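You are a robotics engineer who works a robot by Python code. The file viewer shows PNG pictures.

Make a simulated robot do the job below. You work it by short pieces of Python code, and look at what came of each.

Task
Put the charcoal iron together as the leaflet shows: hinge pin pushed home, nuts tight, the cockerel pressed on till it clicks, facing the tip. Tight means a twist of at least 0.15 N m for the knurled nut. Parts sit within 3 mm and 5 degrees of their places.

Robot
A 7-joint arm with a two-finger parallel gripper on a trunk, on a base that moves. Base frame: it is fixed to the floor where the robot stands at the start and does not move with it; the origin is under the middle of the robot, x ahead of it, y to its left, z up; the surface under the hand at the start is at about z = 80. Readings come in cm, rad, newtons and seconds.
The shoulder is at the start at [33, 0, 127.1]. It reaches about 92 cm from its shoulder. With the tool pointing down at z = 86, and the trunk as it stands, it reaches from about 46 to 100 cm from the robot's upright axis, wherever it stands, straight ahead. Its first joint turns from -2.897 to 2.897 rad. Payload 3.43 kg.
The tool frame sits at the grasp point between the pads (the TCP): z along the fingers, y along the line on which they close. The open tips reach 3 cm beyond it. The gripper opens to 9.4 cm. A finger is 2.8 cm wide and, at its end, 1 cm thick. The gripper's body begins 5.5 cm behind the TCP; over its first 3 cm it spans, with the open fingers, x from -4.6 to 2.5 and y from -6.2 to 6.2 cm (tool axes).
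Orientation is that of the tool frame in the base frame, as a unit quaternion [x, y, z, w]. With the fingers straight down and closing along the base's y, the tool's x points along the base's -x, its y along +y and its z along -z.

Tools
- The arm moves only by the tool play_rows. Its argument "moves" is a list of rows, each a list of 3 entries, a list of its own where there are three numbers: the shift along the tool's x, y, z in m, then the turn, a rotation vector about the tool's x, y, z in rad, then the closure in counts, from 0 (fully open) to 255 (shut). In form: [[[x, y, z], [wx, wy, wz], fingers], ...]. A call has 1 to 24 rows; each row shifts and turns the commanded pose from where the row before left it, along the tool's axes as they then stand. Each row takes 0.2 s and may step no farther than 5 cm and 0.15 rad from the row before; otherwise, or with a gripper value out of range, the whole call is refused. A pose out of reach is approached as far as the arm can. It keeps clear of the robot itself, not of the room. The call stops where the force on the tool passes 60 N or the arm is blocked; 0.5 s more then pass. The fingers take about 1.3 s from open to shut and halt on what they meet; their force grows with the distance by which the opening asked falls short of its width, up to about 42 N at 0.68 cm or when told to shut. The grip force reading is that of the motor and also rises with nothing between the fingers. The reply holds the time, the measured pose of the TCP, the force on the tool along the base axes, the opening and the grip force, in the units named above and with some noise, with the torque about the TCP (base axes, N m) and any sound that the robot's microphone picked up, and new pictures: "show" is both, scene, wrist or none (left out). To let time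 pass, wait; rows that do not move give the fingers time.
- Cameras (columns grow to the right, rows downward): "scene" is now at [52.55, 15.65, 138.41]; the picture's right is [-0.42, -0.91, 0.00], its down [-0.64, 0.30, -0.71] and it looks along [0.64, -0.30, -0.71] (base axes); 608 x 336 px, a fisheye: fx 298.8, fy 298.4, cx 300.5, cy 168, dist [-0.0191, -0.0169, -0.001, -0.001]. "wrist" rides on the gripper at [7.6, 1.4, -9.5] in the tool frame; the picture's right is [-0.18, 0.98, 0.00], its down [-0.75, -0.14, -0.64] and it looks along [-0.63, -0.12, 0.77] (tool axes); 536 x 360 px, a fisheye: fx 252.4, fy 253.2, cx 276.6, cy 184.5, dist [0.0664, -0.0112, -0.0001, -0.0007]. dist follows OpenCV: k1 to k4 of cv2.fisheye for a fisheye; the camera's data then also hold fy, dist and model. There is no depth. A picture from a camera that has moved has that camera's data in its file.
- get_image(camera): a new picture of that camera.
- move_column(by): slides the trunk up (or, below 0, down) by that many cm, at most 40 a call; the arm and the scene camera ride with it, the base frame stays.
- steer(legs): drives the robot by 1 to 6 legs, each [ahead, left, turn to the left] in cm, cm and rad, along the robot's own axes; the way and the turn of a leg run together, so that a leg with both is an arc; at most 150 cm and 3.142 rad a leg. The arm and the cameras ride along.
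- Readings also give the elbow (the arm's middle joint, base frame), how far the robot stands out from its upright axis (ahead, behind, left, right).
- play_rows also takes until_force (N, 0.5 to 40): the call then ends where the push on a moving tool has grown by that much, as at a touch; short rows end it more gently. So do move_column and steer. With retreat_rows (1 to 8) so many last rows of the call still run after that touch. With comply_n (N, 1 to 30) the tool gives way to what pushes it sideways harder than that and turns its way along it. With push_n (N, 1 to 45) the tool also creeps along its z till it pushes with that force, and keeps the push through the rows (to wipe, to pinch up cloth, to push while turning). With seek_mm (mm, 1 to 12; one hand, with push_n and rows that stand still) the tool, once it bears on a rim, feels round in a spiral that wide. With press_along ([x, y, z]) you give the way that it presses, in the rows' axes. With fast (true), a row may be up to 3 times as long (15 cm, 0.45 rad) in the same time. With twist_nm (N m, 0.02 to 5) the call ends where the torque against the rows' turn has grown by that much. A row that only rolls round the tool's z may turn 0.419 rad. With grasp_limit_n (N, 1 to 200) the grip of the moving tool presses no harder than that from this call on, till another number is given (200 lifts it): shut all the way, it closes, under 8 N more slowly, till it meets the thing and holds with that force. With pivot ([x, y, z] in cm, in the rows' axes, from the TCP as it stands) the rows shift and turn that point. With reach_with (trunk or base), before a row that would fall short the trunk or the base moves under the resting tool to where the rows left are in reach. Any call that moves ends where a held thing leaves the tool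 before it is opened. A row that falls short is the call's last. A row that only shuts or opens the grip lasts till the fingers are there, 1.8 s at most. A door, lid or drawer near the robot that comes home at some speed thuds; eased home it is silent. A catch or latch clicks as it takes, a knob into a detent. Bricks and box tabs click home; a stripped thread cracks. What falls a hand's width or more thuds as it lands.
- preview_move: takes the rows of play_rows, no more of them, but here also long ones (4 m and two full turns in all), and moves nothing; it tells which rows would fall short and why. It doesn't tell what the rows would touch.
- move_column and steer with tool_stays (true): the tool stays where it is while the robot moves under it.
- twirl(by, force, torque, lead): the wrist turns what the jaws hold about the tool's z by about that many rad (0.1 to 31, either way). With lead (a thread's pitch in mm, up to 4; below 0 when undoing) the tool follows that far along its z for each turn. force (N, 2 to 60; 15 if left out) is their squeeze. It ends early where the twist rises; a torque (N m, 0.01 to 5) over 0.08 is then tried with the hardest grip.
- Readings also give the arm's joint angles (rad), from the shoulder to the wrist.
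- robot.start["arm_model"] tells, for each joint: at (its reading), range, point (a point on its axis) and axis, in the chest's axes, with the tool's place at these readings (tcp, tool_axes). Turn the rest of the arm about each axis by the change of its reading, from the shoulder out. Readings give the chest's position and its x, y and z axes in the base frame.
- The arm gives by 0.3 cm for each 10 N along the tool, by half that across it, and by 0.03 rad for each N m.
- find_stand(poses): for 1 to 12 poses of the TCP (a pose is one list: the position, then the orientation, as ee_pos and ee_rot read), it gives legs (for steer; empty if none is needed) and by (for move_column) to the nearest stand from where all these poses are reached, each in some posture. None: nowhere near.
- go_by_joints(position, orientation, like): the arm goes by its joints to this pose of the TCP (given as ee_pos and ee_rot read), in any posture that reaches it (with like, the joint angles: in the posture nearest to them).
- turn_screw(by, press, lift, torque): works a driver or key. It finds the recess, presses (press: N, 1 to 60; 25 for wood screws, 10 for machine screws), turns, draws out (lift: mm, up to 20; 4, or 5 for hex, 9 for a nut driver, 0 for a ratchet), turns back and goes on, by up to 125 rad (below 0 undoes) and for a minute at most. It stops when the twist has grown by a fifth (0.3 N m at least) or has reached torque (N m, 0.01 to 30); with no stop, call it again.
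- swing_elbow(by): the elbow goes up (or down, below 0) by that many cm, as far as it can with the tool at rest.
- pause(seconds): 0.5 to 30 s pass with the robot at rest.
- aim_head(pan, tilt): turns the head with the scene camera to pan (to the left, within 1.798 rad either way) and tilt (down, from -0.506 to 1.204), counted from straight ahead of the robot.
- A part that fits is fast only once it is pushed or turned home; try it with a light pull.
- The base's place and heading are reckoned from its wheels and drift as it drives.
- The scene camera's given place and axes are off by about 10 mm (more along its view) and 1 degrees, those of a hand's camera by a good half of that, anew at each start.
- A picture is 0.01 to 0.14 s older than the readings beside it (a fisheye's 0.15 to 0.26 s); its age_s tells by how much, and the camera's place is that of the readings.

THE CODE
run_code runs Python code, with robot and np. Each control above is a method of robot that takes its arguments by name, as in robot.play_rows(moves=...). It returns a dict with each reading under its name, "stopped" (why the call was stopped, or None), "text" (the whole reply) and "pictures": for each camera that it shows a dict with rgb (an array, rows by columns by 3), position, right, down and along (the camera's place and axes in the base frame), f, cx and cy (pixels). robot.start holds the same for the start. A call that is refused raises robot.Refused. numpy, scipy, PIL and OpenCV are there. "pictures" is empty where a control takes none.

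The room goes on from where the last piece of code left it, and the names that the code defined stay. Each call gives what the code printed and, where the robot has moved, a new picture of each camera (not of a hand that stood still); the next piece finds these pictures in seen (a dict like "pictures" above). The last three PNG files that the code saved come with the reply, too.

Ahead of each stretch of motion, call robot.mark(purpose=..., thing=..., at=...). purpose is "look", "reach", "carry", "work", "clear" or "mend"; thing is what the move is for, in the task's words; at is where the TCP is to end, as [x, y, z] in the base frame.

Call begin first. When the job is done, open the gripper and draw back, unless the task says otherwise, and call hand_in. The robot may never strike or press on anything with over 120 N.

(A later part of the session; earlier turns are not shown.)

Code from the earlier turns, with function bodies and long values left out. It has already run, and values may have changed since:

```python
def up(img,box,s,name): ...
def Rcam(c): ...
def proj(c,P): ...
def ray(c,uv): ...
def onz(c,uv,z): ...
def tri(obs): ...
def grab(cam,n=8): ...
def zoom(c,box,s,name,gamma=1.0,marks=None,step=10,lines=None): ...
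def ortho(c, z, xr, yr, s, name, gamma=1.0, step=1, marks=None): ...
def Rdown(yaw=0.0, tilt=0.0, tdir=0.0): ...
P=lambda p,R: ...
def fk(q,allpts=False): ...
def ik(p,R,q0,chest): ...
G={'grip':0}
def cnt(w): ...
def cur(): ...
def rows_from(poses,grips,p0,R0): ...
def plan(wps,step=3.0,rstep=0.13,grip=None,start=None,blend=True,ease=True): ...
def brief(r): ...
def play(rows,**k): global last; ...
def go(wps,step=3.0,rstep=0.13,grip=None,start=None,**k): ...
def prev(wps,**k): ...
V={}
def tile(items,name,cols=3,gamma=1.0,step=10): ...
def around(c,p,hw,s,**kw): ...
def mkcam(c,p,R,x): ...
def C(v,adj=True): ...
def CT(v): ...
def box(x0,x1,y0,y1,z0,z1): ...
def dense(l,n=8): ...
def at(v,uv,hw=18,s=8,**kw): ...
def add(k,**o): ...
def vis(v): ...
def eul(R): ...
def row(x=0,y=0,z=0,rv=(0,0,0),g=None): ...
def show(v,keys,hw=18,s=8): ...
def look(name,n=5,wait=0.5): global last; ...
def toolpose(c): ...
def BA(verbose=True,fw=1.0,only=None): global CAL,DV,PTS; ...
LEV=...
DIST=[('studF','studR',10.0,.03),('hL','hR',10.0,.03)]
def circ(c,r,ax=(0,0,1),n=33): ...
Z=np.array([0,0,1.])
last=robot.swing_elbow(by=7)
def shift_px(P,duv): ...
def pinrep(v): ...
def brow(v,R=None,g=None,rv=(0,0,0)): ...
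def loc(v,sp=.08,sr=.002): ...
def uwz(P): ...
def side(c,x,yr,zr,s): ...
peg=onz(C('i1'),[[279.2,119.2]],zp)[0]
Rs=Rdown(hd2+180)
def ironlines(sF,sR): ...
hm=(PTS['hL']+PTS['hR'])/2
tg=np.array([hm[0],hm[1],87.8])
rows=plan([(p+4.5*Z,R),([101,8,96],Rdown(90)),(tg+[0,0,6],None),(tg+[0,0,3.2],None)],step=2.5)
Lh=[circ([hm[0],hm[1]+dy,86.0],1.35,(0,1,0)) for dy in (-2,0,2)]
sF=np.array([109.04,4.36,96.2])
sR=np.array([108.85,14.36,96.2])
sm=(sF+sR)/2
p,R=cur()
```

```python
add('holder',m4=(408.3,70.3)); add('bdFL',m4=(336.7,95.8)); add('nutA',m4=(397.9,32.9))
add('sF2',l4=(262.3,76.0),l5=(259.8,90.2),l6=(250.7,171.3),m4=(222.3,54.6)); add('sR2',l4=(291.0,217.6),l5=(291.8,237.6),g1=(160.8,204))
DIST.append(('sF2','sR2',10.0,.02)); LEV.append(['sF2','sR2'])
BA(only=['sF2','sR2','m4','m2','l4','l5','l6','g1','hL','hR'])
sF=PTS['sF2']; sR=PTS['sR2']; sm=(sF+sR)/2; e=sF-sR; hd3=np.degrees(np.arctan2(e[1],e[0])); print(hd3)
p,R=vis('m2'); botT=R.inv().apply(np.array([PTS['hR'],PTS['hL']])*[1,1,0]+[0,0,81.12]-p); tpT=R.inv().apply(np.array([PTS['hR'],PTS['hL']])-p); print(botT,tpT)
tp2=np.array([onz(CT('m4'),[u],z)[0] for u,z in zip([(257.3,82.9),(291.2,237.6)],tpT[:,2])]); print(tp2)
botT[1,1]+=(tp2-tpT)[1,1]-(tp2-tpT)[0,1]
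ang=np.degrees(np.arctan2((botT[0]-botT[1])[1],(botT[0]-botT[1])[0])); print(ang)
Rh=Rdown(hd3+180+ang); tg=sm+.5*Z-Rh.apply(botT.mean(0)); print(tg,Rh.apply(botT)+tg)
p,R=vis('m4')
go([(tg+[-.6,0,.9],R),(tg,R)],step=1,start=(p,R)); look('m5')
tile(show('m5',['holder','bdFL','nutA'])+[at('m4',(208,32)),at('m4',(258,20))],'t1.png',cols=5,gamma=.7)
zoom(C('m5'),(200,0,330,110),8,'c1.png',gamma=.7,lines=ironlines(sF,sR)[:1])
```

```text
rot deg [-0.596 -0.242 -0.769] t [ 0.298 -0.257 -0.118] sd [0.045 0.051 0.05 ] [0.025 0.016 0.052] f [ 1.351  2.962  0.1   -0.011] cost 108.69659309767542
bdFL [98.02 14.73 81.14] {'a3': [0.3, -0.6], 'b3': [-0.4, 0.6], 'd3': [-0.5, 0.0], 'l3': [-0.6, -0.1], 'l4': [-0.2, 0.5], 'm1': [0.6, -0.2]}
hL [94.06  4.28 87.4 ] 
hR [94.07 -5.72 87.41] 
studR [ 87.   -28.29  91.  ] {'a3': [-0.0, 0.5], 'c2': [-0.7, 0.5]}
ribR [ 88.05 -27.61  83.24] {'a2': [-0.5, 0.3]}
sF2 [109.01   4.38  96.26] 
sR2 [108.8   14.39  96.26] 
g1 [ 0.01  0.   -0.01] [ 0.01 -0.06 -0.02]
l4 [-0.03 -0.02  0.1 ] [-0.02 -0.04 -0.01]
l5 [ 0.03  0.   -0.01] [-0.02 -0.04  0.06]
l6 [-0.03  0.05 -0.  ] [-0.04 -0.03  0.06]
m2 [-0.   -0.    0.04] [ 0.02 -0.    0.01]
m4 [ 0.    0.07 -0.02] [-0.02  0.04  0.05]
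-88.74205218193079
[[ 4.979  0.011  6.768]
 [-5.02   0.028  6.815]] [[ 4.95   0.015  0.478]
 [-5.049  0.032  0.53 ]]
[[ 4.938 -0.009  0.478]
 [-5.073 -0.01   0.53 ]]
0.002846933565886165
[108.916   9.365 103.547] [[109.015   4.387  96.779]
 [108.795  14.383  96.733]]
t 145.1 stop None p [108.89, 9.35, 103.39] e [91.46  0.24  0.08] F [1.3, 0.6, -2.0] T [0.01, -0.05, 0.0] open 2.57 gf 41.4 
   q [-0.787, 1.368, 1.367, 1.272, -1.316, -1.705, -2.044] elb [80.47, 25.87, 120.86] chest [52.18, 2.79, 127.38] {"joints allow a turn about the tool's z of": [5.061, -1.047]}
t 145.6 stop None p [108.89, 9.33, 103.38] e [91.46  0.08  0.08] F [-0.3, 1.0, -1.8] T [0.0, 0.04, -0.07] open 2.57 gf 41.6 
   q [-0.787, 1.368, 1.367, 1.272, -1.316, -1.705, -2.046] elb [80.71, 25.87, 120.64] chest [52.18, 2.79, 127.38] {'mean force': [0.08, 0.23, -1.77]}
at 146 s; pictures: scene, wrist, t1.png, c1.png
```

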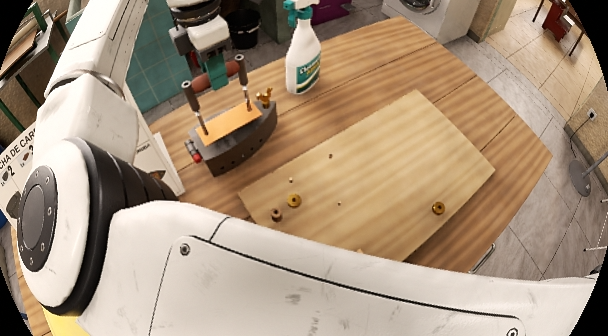

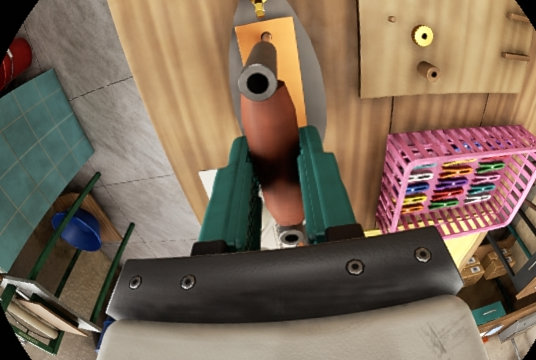

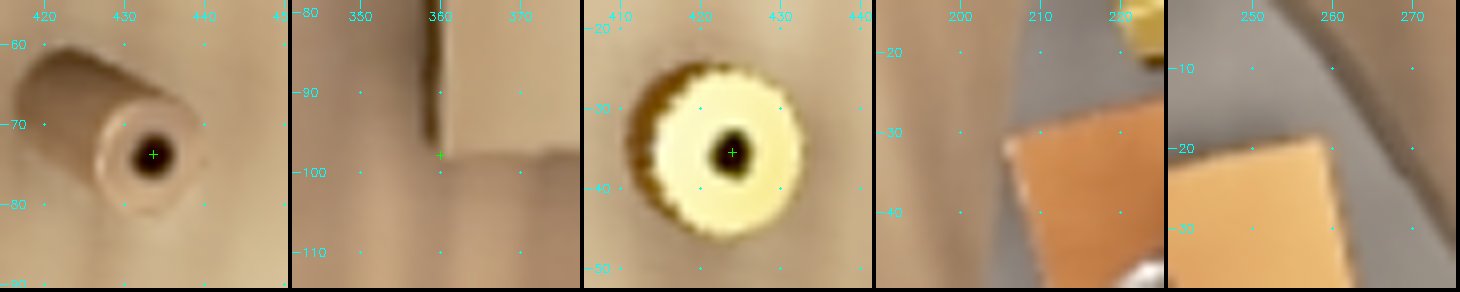

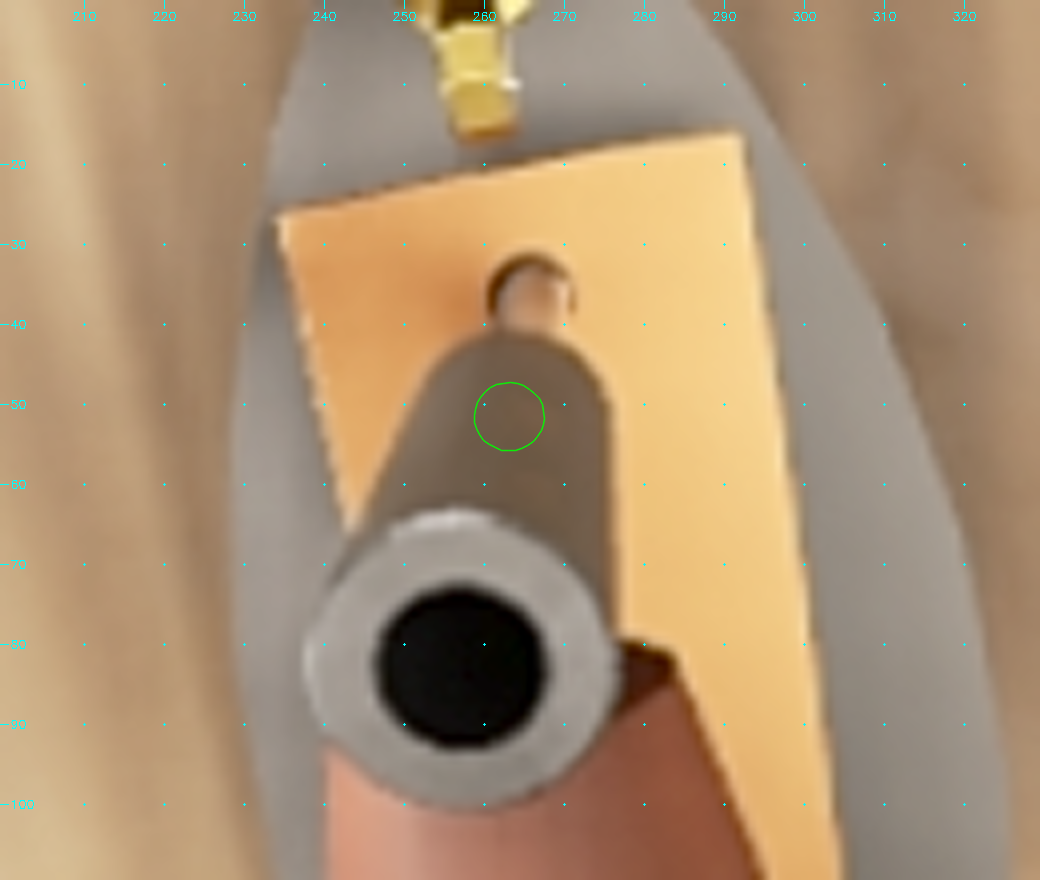

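```python
PTS['sc1'],PTS['sc2']=onz(C('m4'),[[205.4,30.8],[258.8,18.4]],88.8)
add('holder',m5=(433.6,74)); add('bdFL',m5=(360.2,98.4)); add('nutA',m5=(423.9,35.7)); add('sc1',m5=(234,26.2)); add('sc2',m5=(292.2,15.7)); loc('m5')
p,R=vis('m5'); off=np.array([sF,sR])-(R.apply(botT)+p); print(off,eul(R))
o=off.mean(0)*[1,1,0]
r=play([brow(o-.1*Z,R)]+[brow(-.2*Z,R)]*3+[brow(-.45*Z,R)]*3,until_force=5); look('m6')
tile([at('m6',u,22,7) for u in [(258,82),(291,232),(262,50)]],'t2.png',cols=3,gamma=.7)
```

```text
m5 [-0.04  0.05  0.02] [ 0.06 -0.03  0.06] res px [ 0.2  0.2  0.  -0.3  0.1  0.1 -0.1  0.2 -0.2 -0.2]
[[-0.038  0.054 -0.531]
 [ 0.007  0.06  -0.502]] [91.521  0.161  0.093]
t 147.4 stop None p [108.84, 9.33, 101.34] e [91.46  0.08  0.08] F [0.7, 0.7, -1.7] T [-0.05, 0.01, -0.02] open 2.57 gf 42.1 
   q [-0.791, 1.335, 1.381, 1.267, -1.288, -1.679, -2.035] elb [80.6, 25.88, 119.1] chest [52.18, 2.8, 127.38] {"joints allow a turn about the tool's z of": [5.061, -1.047]}
t 147.9 stop None p [108.85, 9.33, 101.36] e [91.46  0.08  0.08] F [0.4, 0.0, -1.0] T [0.01, 0.04, 0.01] open 2.57 gf 41.7 
   q [-0.791, 1.337, 1.381, 1.267, -1.288, -1.681, -2.035] elb [80.6, 25.88, 119.1] chest [52.18, 2.79, 127.38] {'mean force': [0.16, -0.21, -1.09]}
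at 148 s; pictures: scene, wrist, t2.png
```

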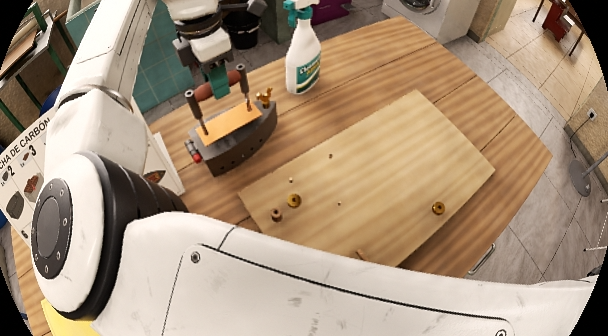

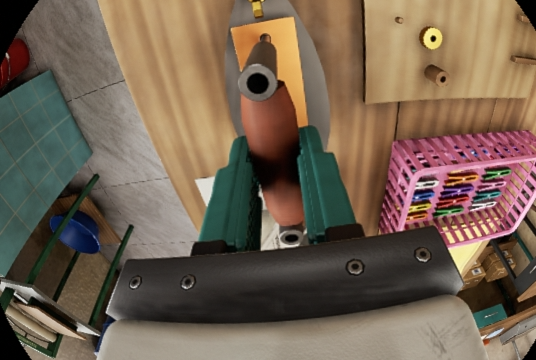

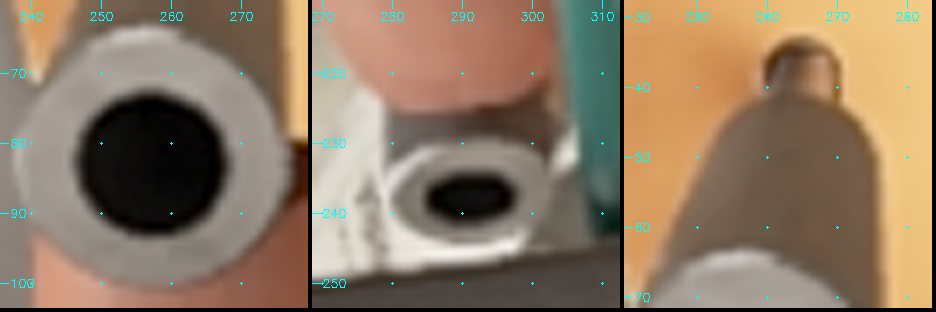

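```python
R=cur()[1]
r=play([brow(-Z*.87,R)]*6+[brow(-Z*.25,R)]*4,until_force=6); look('m7')
tile(show('m7',['holder','bdFL','nutA',sF,sR,'sc1','sc2']),'t1.png',cols=4,gamma=.7)
```

```text
t 151.5 stop stopped in row 10: the force on the tool changed by as much as was asked; the commanded pose now lies on the row's line, as far along as the tool got p [108.86, 9.31, 95.62] e [91.46  0.08  0.24] F [0.5, 0.4, -2.0] T [0.03, 0.0, -0.04] open 2.57 gf 41.9 
   q [-0.785, 1.26, 1.426, 1.227, -1.229, -1.6, -2.011] elb [79.86, 25.38, 116.67] chest [52.18, 2.79, 127.41] {"joints allow a turn about the tool's z of": [5.061, -1.047], 'stopped in row 10': "the force on the tool changed by as much as was asked; the commanded pose now lies on the row's line, as far along as the tool got"}
t 152.0 stop None p [108.86, 9.31, 95.62] e [91.46  0.08  0.08] F [0.4, -0.6, -1.5] T [-0.04, 0.01, 0.02] open 2.57 gf 41.9 
   q [-0.787, 1.26, 1.426, 1.227, -1.229, -1.599, -2.011] elb [79.86, 25.38, 116.67] chest [52.18, 2.79, 127.42] {'mean force': [-0.04, 0.14, -1.38]}
at 152 s; pictures: scene, wrist, t1.png
```

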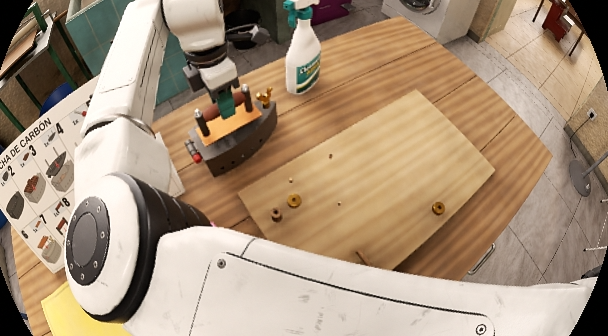

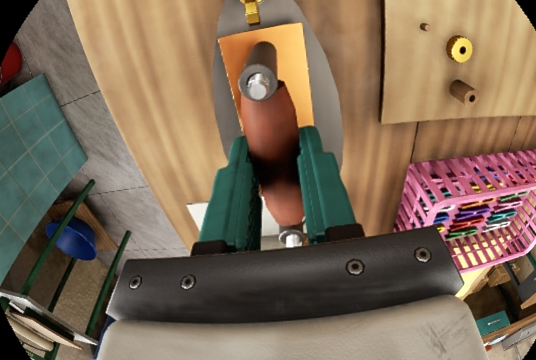

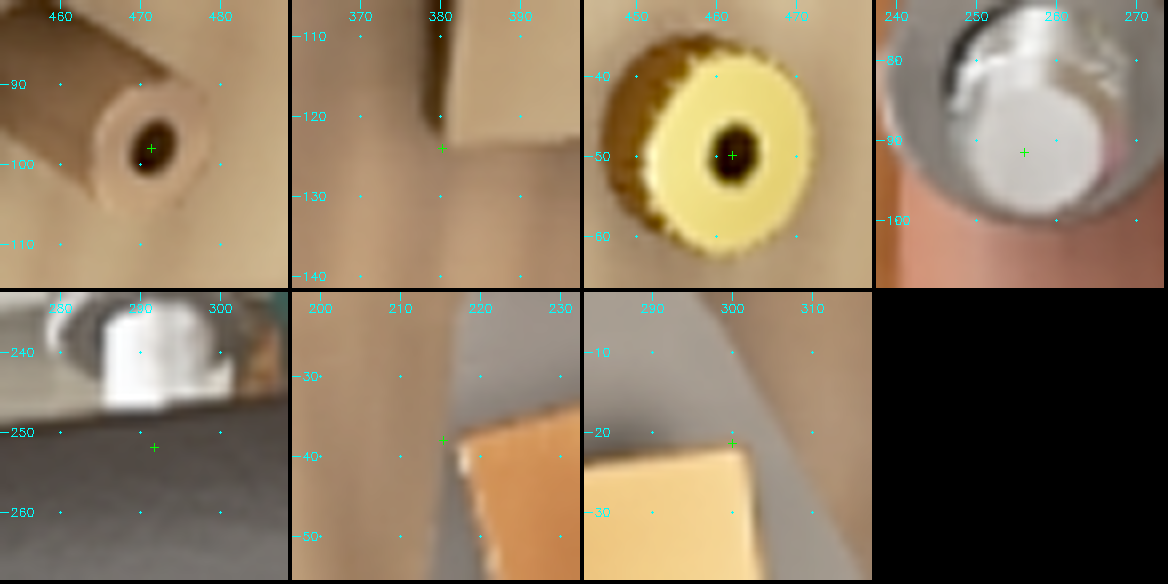

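```python
add('holder',m7=(471.6,98)); add('bdFL',m7=(381,123.9)); add('nutA',m7=(462.2,49.8)); loc('m7')
sFn=onz(C('m7'),[[257.3,91.2]],sF[2])[0]; print(sFn,sF)
robot.mark(purpose='clear',thing='handle',at=[108.9,9.3,100])
play([row(g=cnt(4.2))]); look('m8',wait=0)
nA=PTS['nutA'].copy(); tg=np.array([nA[0],nA[1],84.5])
robot.mark(purpose='reach',thing='first knurled nut',at=tg.tolist())
p,R=cur()
go([(p+4.5*Z,R),([102,8.5,100],Rdown(88)),(tg+[.5,0,6],Rdown(80)),(tg+[0,0,1.6],None)],step=2.5); look('n1')
Ln=[circ(nA,1.3),circ(nA-1.3*Z,1.3)]
tile(show('n1',['holder','bdFL','nutA'])+[around(C('n1'),nA,29,5,lines=Ln)],'t1.png',cols=4,gamma=.7)
tile([at('l6',(252,155),30,8),at('d3',(257,195),30,8),at('a5',(60,281),20,12)],'t2.png',gamma=1.5)
```

```text
m7 [-0.01 -0.   -0.02] [ 0.05 -0.    0.02] res px [ 0.1  0.  -0.3  0.   0.1 -0. ]
[109.02    4.383  96.256] [109.015   4.385  96.256]
t 152.8 stop None p [108.7, 9.3, 95.46] e [91.46  0.08  0.08] F [0.1, 0.4, -0.1] T [0.01, 0.0, 0.02] open 4.2 gf 0.0 
   q [-0.789, 1.258, 1.426, 1.229, -1.229, -1.6, -2.011] elb [79.97, 25.49, 116.64] chest [52.18, 2.79, 127.43] {'mean force': [0.15, -0.09, -0.41], "joints allow a turn about the tool's z of": [5.061, -1.047]}
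t 156.0 stop None p [89.97, 6.29, 86.19] e [79.86 -0.32 -0.03] F [0.4, 0.4, -0.8] T [-0.02, -0.01, 0.03] open 4.2 gf 0.1 
   q [-1.18, 1.065, 1.754, 1.876, -1.031, -1.562, -2.142] elb [67.81, 31.39, 108.9] chest [52.17, 2.8, 127.43] {"joints allow a turn about the tool's z of": [3.316, -1.222]}
t 156.5 stop None p [89.98, 6.29, 86.22] e [79.86 -0.32 -0.03] F [-0.4, -0.3, 0.2] T [0.03, 0.02, 0.01] open 4.2 gf 0.1 
   q [-1.18, 1.065, 1.752, 1.878, -1.033, -1.562, -2.142] elb [67.81, 31.39, 108.9] chest [52.17, 2.79, 127.43] {'mean force': [-0.34, 0.11, 0.2]}
at 157 s; pictures: scene, wrist, t1.png, t2.png
```

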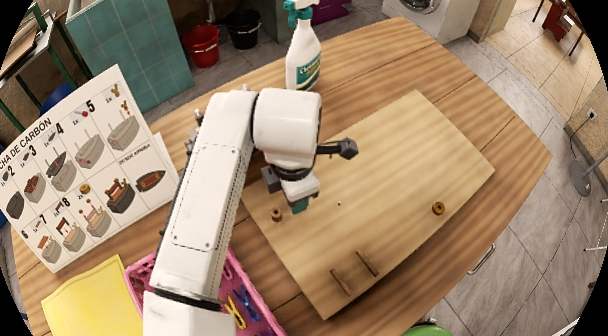

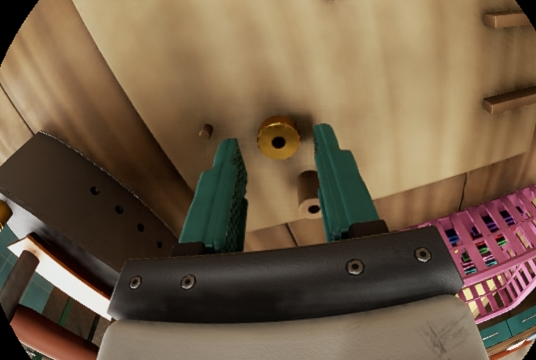

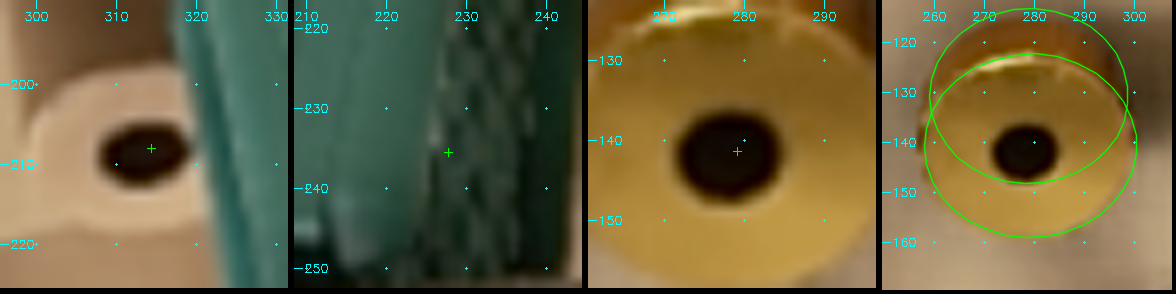

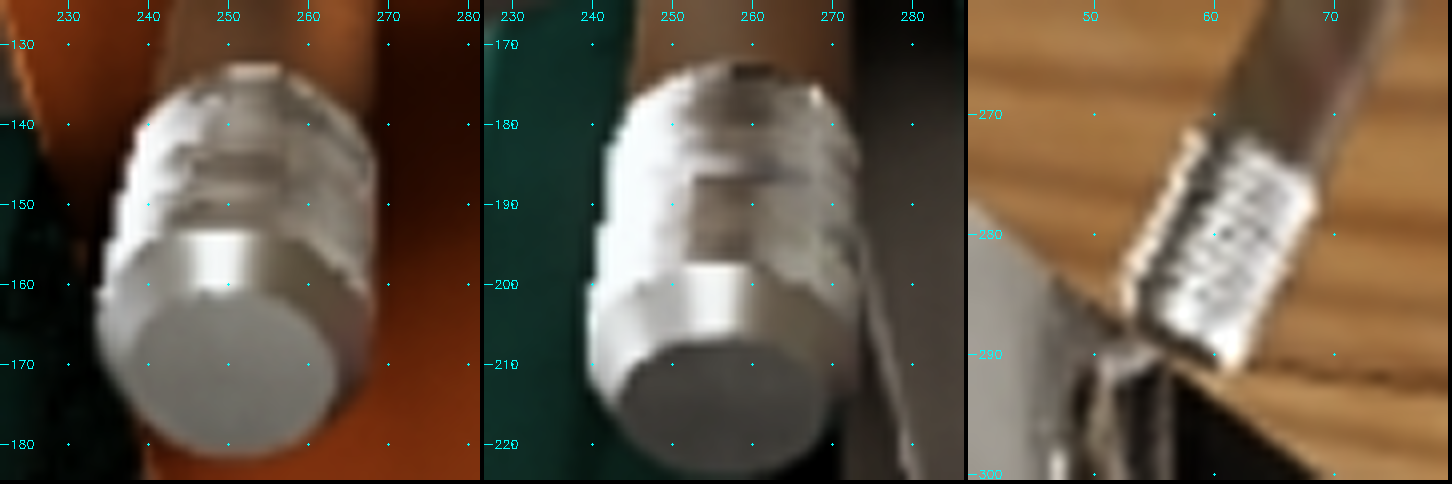

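```python
add('holder',n1=(313.4,208.7)); add('nutA',n1=(278.1,142.1)); loc('n1')
p,R=vis('n1'); print(p,eul(R))
tg=nA-.45*Z-R.apply([0,0,2.55]); print(tg)
play([brow((tg-p)*w,R) for w in (.4,.4,.2)],until_force=4); 
play([row(g=255)]); look('n2',wait=0)
assert 2.3<last['opening']<2.8
Rn=Rdown(80); tg2=sF+[0,0,3.4+3.0]
robot.mark(purpose='carry',thing='first knurled nut',at=(sF+[0,0,3.4]).tolist())
p,R=cur()
go([(p+[0,0,4],R),([103,4.6,102.5],Rn),(tg2+[-1,0,.6],None),(tg2,None)]); look('n3')
tile(show('n2',['holder','nutA'])+[at('n3',(278,155))]+show('n3',['holder','bdFL',sF,'sc1','sc2']),'t1.png',cols=4,gamma=.7)
```

```text
n1 [-0.    0.01  0.  ] [-0.07 -0.01 -0.02] res px [ 0.1 -0.   0.  -0. ]
[89.947  6.34  86.222] [79.886 -0.389 -0.002]
[89.872  6.26  84.509]
t 157.6 stop None p [89.79, 6.31, 84.61] e [79.86 -0.32 -0.03] F [0.3, -0.1, 0.7] T [0.01, -0.01, -0.03] open 4.2 gf 0.2 
   q [-1.183, 1.042, 1.775, 1.85, -1.005, -1.538, -2.128] elb [67.65, 30.71, 107.92] chest [52.18, 2.79, 127.43] {"joints allow a turn about the tool's z of": [3.491, -1.396]}
t 158.8 stop None p [89.77, 6.26, 84.62] e [79.86 -0.32 -0.03] F [-0.5, 0.6, 0.0] T [-0.01, 0.03, -0.01] open 2.42 gf 41.7 
   q [-1.183, 1.04, 1.773, 1.85, -1.005, -1.539, -2.128] elb [67.65, 30.71, 107.92] chest [52.17, 2.79, 127.43] {'mean force': [-0.07, 0.18, 0.01], "joints allow a turn about the tool's z of": [3.491, -1.396]}
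t 161.5 stop None p [109.27, 4.2, 102.51] e [79.93  0.32  0.03] F [0.4, 0.0, -0.3] T [0.01, 0.0, 0.0] open 2.42 gf 42.3 
   q [-0.698, 1.346, 1.361, 1.264, -1.293, -1.702, -1.923] elb [82.59, 23.16, 119.69] chest [52.18, 2.79, 127.43] {"joints allow a turn about the tool's z of": [4.887, -1.047]}
t 162.0 stop None p [109.24, 4.21, 102.48] e [79.93  0.32  0.03] F [-0.3, -0.5, -0.6] T [0.02, 0.0, 0.03] open 2.42 gf 42.1 
   q [-0.698, 1.344, 1.361, 1.267, -1.292, -1.702, -1.923] elb [82.46, 23.41, 119.92] chest [52.18, 2.79, 127.43] {'mean force': [-0.32, -0.14, -0.42]}
at 162 s; pictures: scene, wrist, t1.png
```

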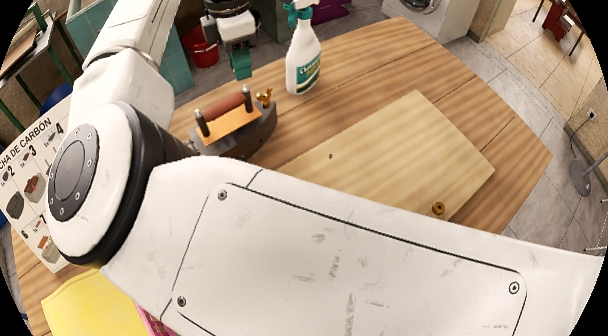

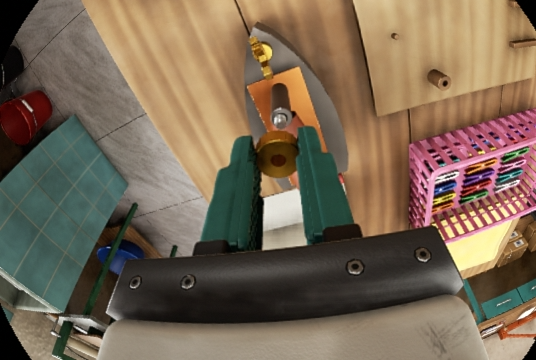

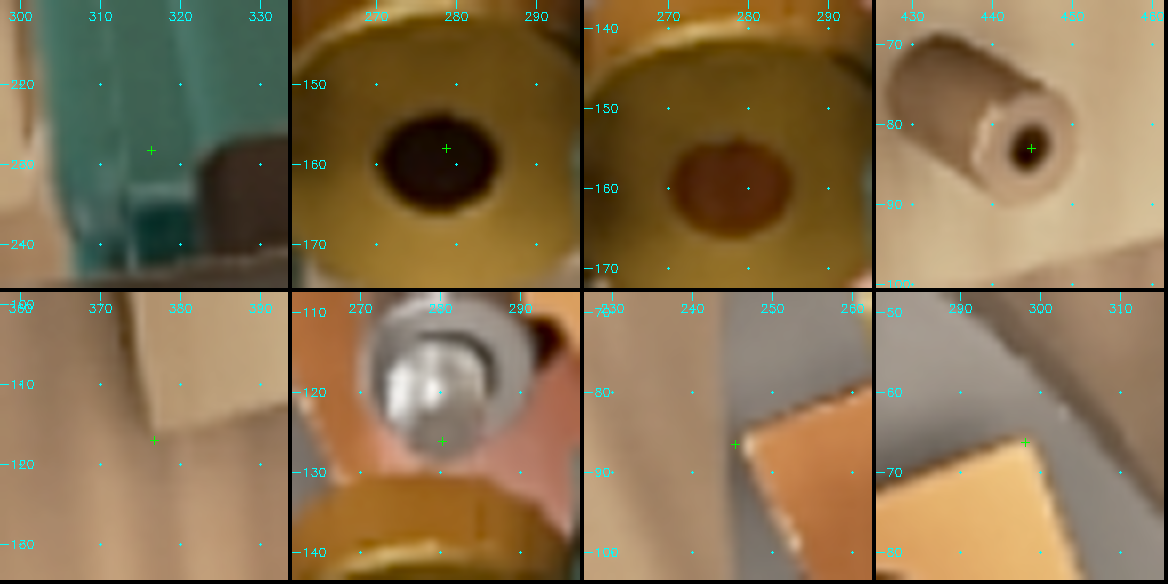

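```python
for z in (2.0,2.1,2.2): print(onz(CT('n3'),[[277.9,159.9]],z), onz(CT('n3'),[[277,130.3]],z+1.3))
print(toolpose(V['n2'])[0])
PTS['sc1'],PTS['sc2']=onz(C('m7'),[[216.8,38.2],[301.6,21.8]],88.8)
add('holder',n3=(444.8,82.7)); add('bdFL',n3=(376.6,116.8)); add('sF2',n3=(280.0,125.2)); add('sc1',n3=(245.9,85.6)); add('sc2',n3=(298.6,65.2)); loc('n3')
nT=onz(CT('n3'),[[277.9,159.9]],2.13)[0]+[0,0,1.3]
p,R=vis('n3'); print(p,eul(R),nT,onz(C('n3'),[[280.0,125.2]],sF[2]))
tg=sF+.35*Z-R.apply(nT)
play([brow((tg-p)*w,R) for w in (.25,.35,.25,.15)],until_force=4); look('n4')
tile(show('n4',['holder','bdFL','sc1','sc2'])+[(C('n4'),(254,110,302,158),6,dict(lines=[circ(sF*[1,1,0]+[0,0,95.1],.8)])),(CT('n4'),(254,127,302,175),6,dict(lines=[circ(nT,1.3),circ(nT-[0,0,1.3],1.3),circ(nT-[0,0,1.3],.4)]))],'t1.png',cols=3,gamma=.7)
```

```text
[[0.023 0.013 2.   ]] [[1.172 0.178 3.3  ]]
[[-0.045  0.003  2.1  ]] [[1.12  0.171 3.4  ]]
[[-0.113 -0.007  2.2  ]] [[1.068 0.163 3.5  ]]
[89.941  6.245 84.616]
n3 [ 0.03 -0.02  0.08] [0.01 0.07 0.03] res px [ 0.1 -0.2  0.1 -0.   0.1 -0.2 -0.3  0.2  0.1  0.3]
[109.274   4.359 102.466] [79.999  0.225  0.089] [-0.065 -0.     3.43 ] [[109.026   4.397  96.256]]
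t 163.6 stop None p [109.11, 4.32, 99.99] e [80.02  0.32  0.03] F [-0.2, 0.0, 0.1] T [-0.03, 0.02, -0.02] open 2.42 gf 42.1 
   q [-0.709, 1.325, 1.403, 1.267, -1.286, -1.656, -1.925] elb [82.03, 23.48, 118.88] chest [52.18, 2.79, 127.43] {"joints allow a turn about the tool's z of": [4.887, -1.047]}
t 164.1 stop None p [109.1, 4.33, 99.99] e [79.93  0.32  0.03] F [-0.6, 0.2, -0.1] T [-0.03, -0.03, 0.02] open 2.42 gf 42.4 
   q [-0.709, 1.323, 1.403, 1.267, -1.286, -1.656, -1.925] elb [82.03, 23.48, 118.88] chest [52.18, 2.79, 127.43] {'mean force': [0.01, 0.08, -0.62]}
at 164 s; pictures: scene, wrist, t1.png
```

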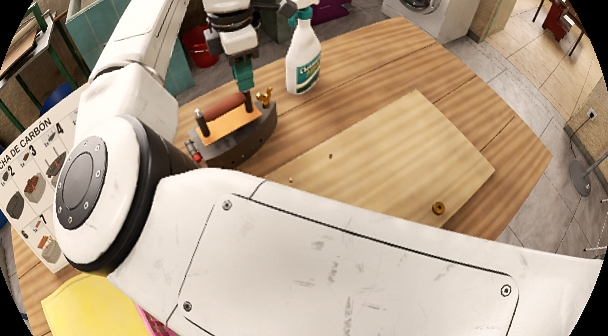

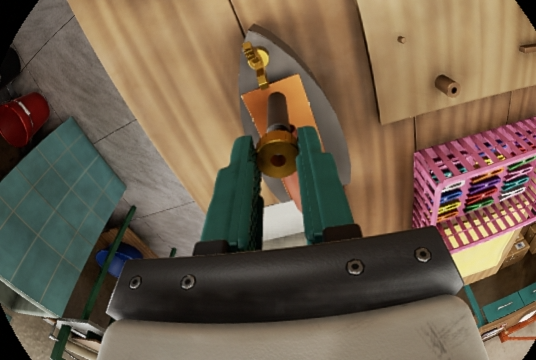

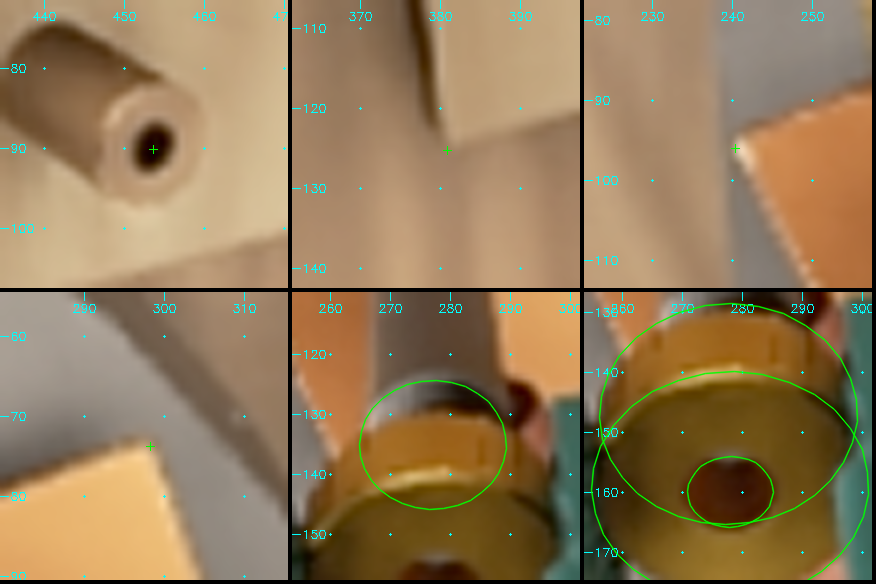

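```python
add('holder',n4=(453.6,89.8)); add('bdFL',n4=(380.6,124.9)); add('sc1',n4=(240.0,95.1)); add('sc2',n4=(298.2,72.6)); loc('n4')
p,R=vis('n4'); off=sF-(p+R.apply(nT)); print(off)
r=play([brow(off*[1,1,0]-.08*Z,R)]+[brow(-.15*Z,R)]*5,until_force=4); look('n5')
tile(show('n5',['holder','bdFL','sc1','sc2'])+[(C('n5'),(254,110,302,158),6,dict(lines=[circ(sF*[1,1,0]+[0,0,95.1],.8)])),(CT('n5'),(254,127,302,175),6,dict(lines=[circ(nT,1.3),circ(nT-[0,0,1.3],1.3),circ(nT-[0,0,1.3],.4)]))],'t1.png',cols=3,gamma=.7)
```

```text
n4 [0.01 0.01 0.07] [0.   0.08 0.01] res px [ 0.2 -0.1 -0.  -0.1  0.  -0.  -0.1  0.2]
[-0.004 -0.1   -0.379]
t 165.6 stop None p [108.97, 4.3, 99.07] e [80.02  0.31  0.19] F [0.5, 2.3, 0.2] T [0.04, -0.01, 0.01] open 2.42 gf 42.6 
   q [-0.705, 1.311, 1.408, 1.264, -1.272, -1.646, -1.925] elb [81.91, 23.37, 118.35] chest [52.18, 2.8, 127.43] {"joints allow a turn about the tool's z of": [4.887, -1.047]}
t 166.1 stop None p [108.97, 4.3, 99.07] e [80.02  0.31  0.19] F [1.0, 1.1, -1.3] T [0.03, 0.02, 0.02] open 2.42 gf 42.0 
   q [-0.705, 1.311, 1.408, 1.264, -1.274, -1.646, -1.925] elb [81.91, 23.37, 118.35] chest [52.18, 2.8, 127.43] {'mean force': [0.25, 1.44, -0.87]}
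at 166 s; pictures: scene, wrist, t1.png
```

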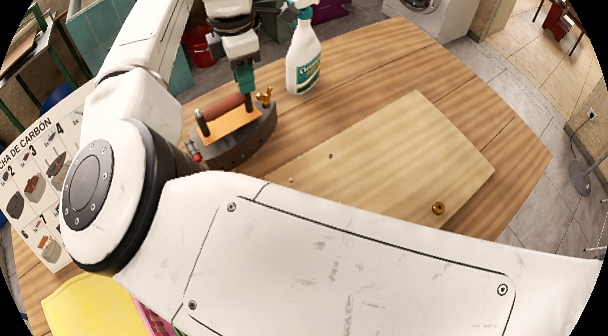

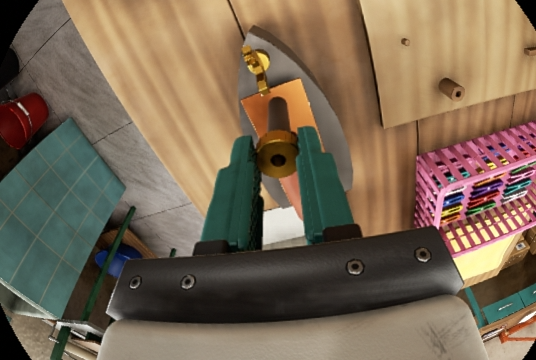

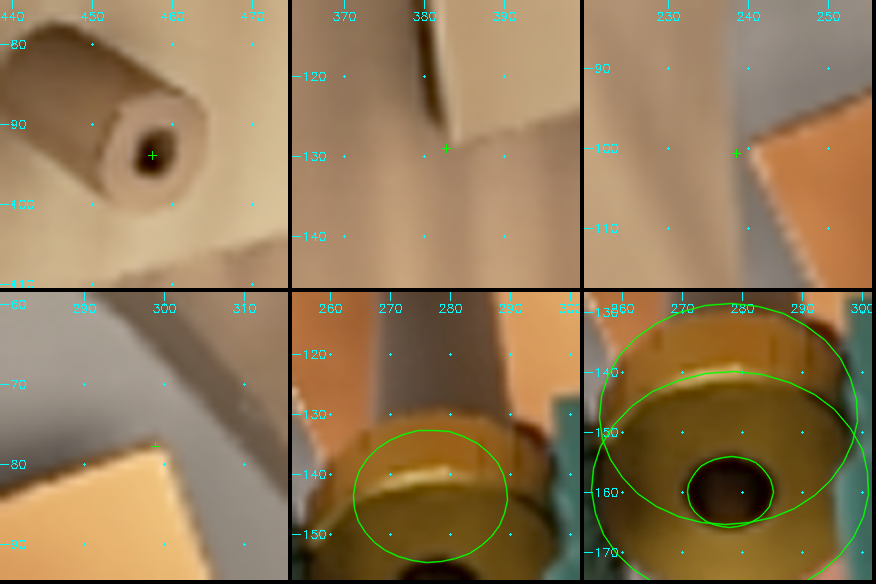

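```python
r=play([brow(np.array([0,.025,-.1]),R)]+[brow(-.1*Z,R)]*3,until_force=4); look('n6')
tile(show('n6',['holder','bdFL','sc1','sc2'])+[(CT('n6'),(254,127,302,175),6,dict(lines=[circ(nT,1.3),circ(nT-[0,0,1.3],1.3),circ(nT-[0,0,1.3],.4)]))],'t1.png',cols=5,gamma=.7)
```

```text
t 167.5 stop stopped in row 4: the force on the tool changed by as much as was asked; the commanded pose now lies on the row's line, as far along as the tool got p [108.95, 4.35, 98.86] e [79.93  0.32  0.03] F [-0.6, -0.4, -2.9] T [-0.05, 0.0, 0.02] open 2.41 gf 41.9 
   q [-0.707, 1.306, 1.41, 1.262, -1.272, -1.642, -1.922] elb [82.06, 23.35, 118.23] chest [52.18, 2.79, 127.43] {"joints allow a turn about the tool's z of": [4.887, -1.047], 'stopped in row 4': "the force on the tool changed by as much as was asked; the commanded pose now lies on the row's line, as far along as the tool got"}
t 168.0 stop None p [108.95, 4.35, 98.86] e [79.93  0.32  0.03] F [-2.7, -0.4, -3.1] T [-0.04, 0.02, 0.04] open 2.41 gf 41.7 
   q [-0.707, 1.306, 1.41, 1.26, -1.272, -1.642, -1.922] elb [82.06, 23.35, 118.23] chest [52.18, 2.79, 127.43] {'mean force': [-1.26, 0.2, -1.92]}
at 168 s; pictures: scene, wrist, t1.png
```

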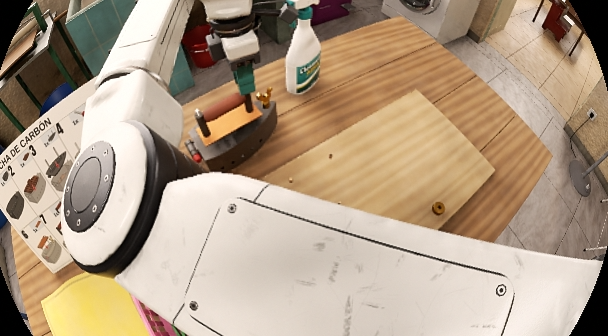

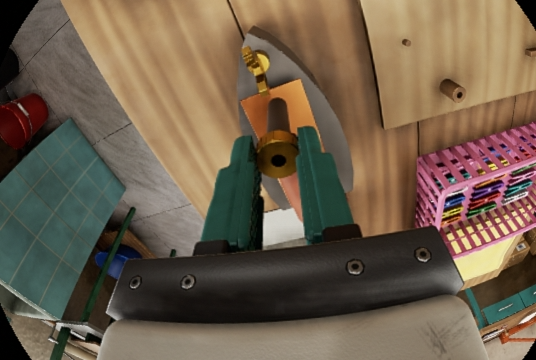

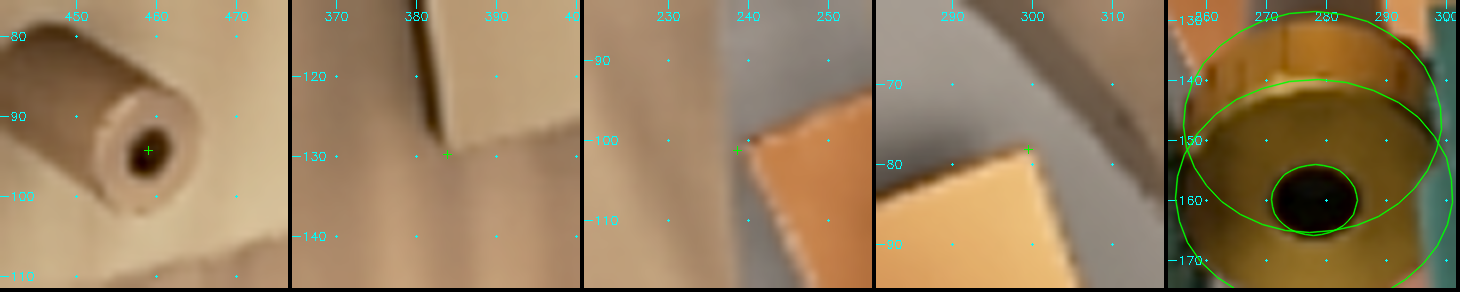

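```python
robot.mark(purpose='work',thing='first knurled nut',at=[109.0,4.35,98.5])
last=robot.twirl(by=6.28,force=15,torque=0.3,lead=1.25); print(last['text']); G['grip']=cnt(last['opening']); look('n7')
tile(show('n7',['holder','bdFL','sc1','sc2'])+[(CT('n7'),(249,122,307,180),5,dict(lines=[circ(nT,1.3),circ(nT-[0,0,1.3],1.3),circ(nT-[0,0,1.3],.4)]))],'t1.png',cols=5,gamma=.7)
```

```text
time_s: 181.4
ee_pos: [108.97, 4.35, 98.86]
ee_rot: [0.765, 0.643, -0.002, -0.004]
ft_force: [-0.4, -0.4, 0.6]
mean force: [0.04, 0.82, -0.57]
torque: [0.01, 0.01, 0.01]
opening: 3.87
grasp_force: 0.0
joint angles: [-0.675, 1.171, 1.194, 1.272, -1.07, -1.791, 1.276]
elbow: [81.33, 21.79, 114.04]
trunk travel left (down, up): [-46.9, 14.1]
robot x, y, heading: [18.87, 3.31, -0.003]
stands out: [97.6, 45.0, 31.3, 31.2]
chest position: [52.31, 2.81, 127.35]
chest axes: [[1.0, -0.0027, -0.0002], [0.0027, 1.0, -0.0001], [0.0002, 0.0001, 1.0]]
head pan, tilt: [-0.6, 1.051]
fingers rolled: 6.283
strokes: 3
t 181.9 stop None p [108.97, 4.37, 98.85] e [-99.91   0.47   0.2 ] F [0.6, -0.2, 0.4] T [0.0, 0.0, 0.02] open 3.87 gf 0.1 
   q [-0.675, 1.171, 1.194, 1.272, -1.07, -1.791, 1.276] elb [81.33, 21.79, 114.04] chest [52.31, 2.81, 127.35] {'mean force': [-0.14, -0.04, -0.05]}
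at 182 s; pictures: scene, wrist, t1.png
```

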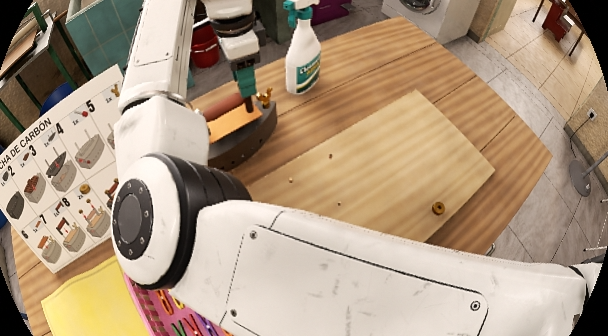

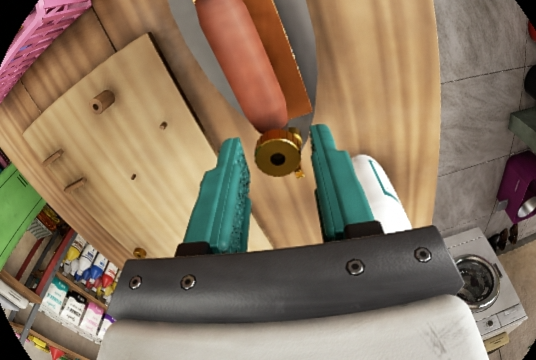

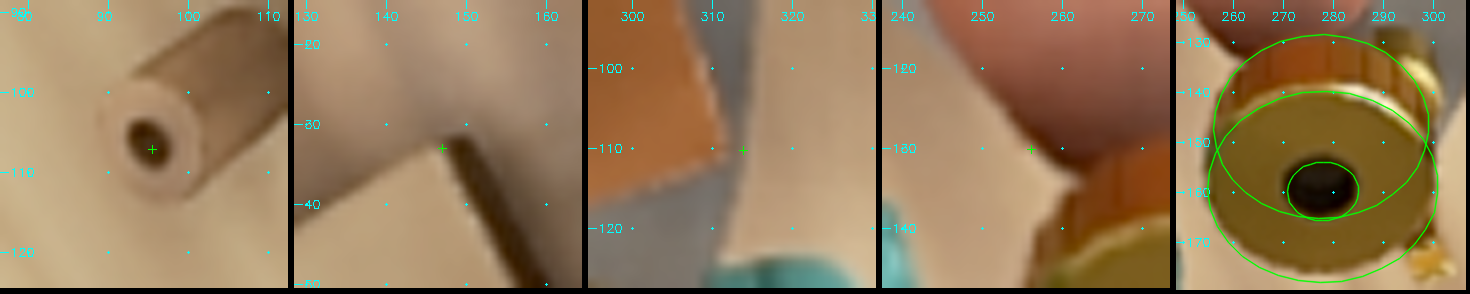

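```python
last=robot.twirl(by=25,force=15,torque=0.3,lead=1.25); print(last['text']); G['grip']=cnt(last['opening']); look('n8')
tile(show('n8',['holder','bdFL','sc1','sc2'])+[(CT('n8'),(249,122,307,180),5,dict(lines=[circ(nT,1.3),circ(nT-[0,0,1.3],1.3),circ(nT-[0,0,1.3],.4)]))],'t1.png',cols=5,gamma=.7)
```

```text
time_s: 237.6
ee_pos: [109.06, 4.18, 98.72]
ee_rot: [0.863, 0.505, -0.005, -0.006]
ft_force: [0.5, 0.5, 0.5]
mean force: [-0.5, -0.01, -0.76]
torque: [-0.01, 0.02, 0.0]
opening: 3.81
grasp_force: 0.0
joint angles: [-0.628, 1.065, 1.012, 1.286, -0.895, -1.901, 1.681]
elbow: [81.0, 19.85, 111.38]
trunk travel left (down, up): [-46.9, 14.1]
robot x, y, heading: [18.87, 3.31, -0.001]
stands out: [97.5, 45.0, 31.3, 31.2]
chest position: [52.31, 2.81, 127.35]
chest axes: [[1.0, -0.0026, -0.0002], [0.0026, 1.0, -0.0001], [0.0002, 0.0001, 1.0]]
head pan, tilt: [-0.6, 1.051]
fingers rolled: 19.042
strokes: 8
stopped: the twist at the wrist rose to the torque asked for
t 238.2 stop None p [109.06, 4.17, 98.7] e [-119.33    0.84    0.3 ] F [0.2, -0.2, -0.3] T [-0.01, -0.03, -0.03] open 3.81 gf 0.1 
   q [-0.628, 1.065, 1.012, 1.286, -0.895, -1.901, 1.681] elb [81.0, 19.85, 111.38] chest [52.31, 2.81, 127.35] {'mean force': [0.07, -0.12, -0.03]}
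at 238 s; pictures: scene, wrist, t1.png
```

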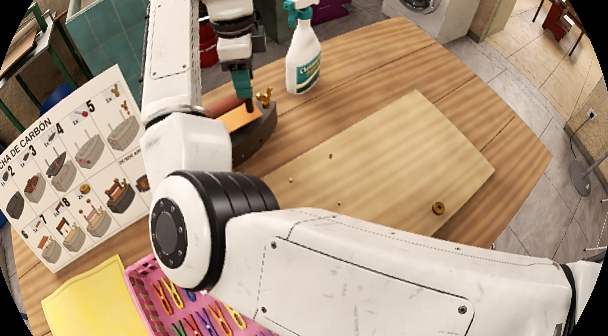

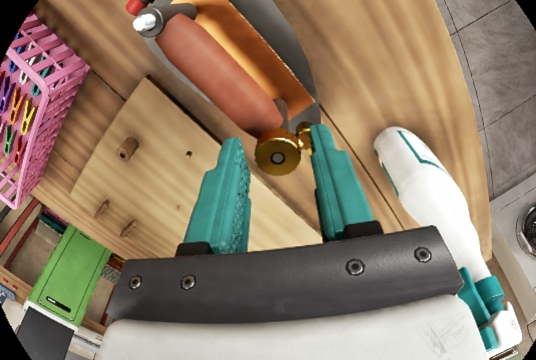

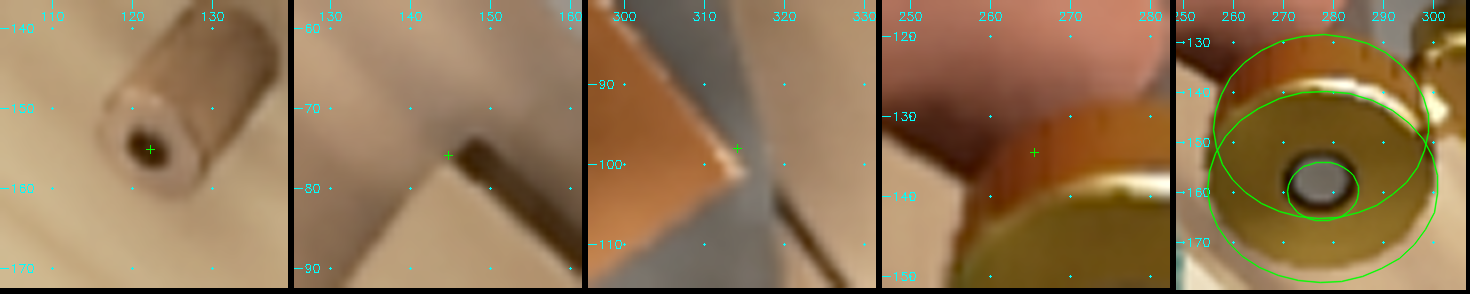

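```python
add('holder',n8=(121.8,155.1)); add('bdFL',n8=(145,75.4)); loc('n8')
print(onz(C('n8'),[[277.4,158]],96.25)); 
nB=onz(C('b1'),[[26,124.2]],82.41)[0]; print(nB)
print('leaflet foot',onz(C('f1'),[[340.6,102]],80.3),onz(C('f7'),[[342.5,80.5]],80.3))
tile([at('n8',(146,22))],'t2.png',cols=1,gamma=.8)
tg=np.array([nB[0],nB[1],84.55]); p,R=cur()
wps=[(p+3.5*Z,R),([100,-1,101.5],Rdown(-95)),(tg+[2,1,6],Rdown(-30)),(tg+[0,0,1.8],Rdown(-25))]
prev(wps)
robot.mark(purpose='reach',thing='second knurled nut',at=tg.tolist())
go(wps,grip=cnt(4.2)); look('o1')
tile(show('o1',[nB],29,8),'t1.png',cols=1,gamma=.7)
```

```text
n8 [ 0.   -0.01  0.06] [-0.04 -0.02 -0.03] res px [-0.3  0.2  0.3 -0.2]
[[108.899   4.169  96.25 ]]
[ 71.337 -17.029  82.41 ]
leaflet foot [[104.534  23.87   80.3  ]] [[104.865  23.946  80.3  ]]
every row is in reach
t 242.3 stop None p [71.37, -17.21, 86.18] e [-24.96  -0.14   0.09] F [0.1, 1.5, -0.2] T [0.0, 0.0, 0.0] open 4.2 gf 0.0 
   q [-0.546, 0.942, 1.89, 2.19, -0.887, -1.709, -1.269] elb [79.31, 14.78, 104.79] chest [52.3, 2.81, 127.3] {"joints allow a turn about the tool's z of": [5.061, -2.094]}
t 242.8 stop None p [71.37, -17.21, 86.21] e [-25.07   0.    -0.  ] F [0.4, -0.3, -1.3] T [-0.01, -0.01, -0.02] open 4.2 gf 0.0 
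   q [-0.546, 0.942, 1.89, 2.192, -0.887, -1.707, -1.267] elb [79.34, 14.95, 104.49] chest [52.3, 2.8, 127.3] {'mean force': [-0.2, -0.08, -0.13]}
at 243 s; pictures: scene, wrist, t2.png, t1.png
```

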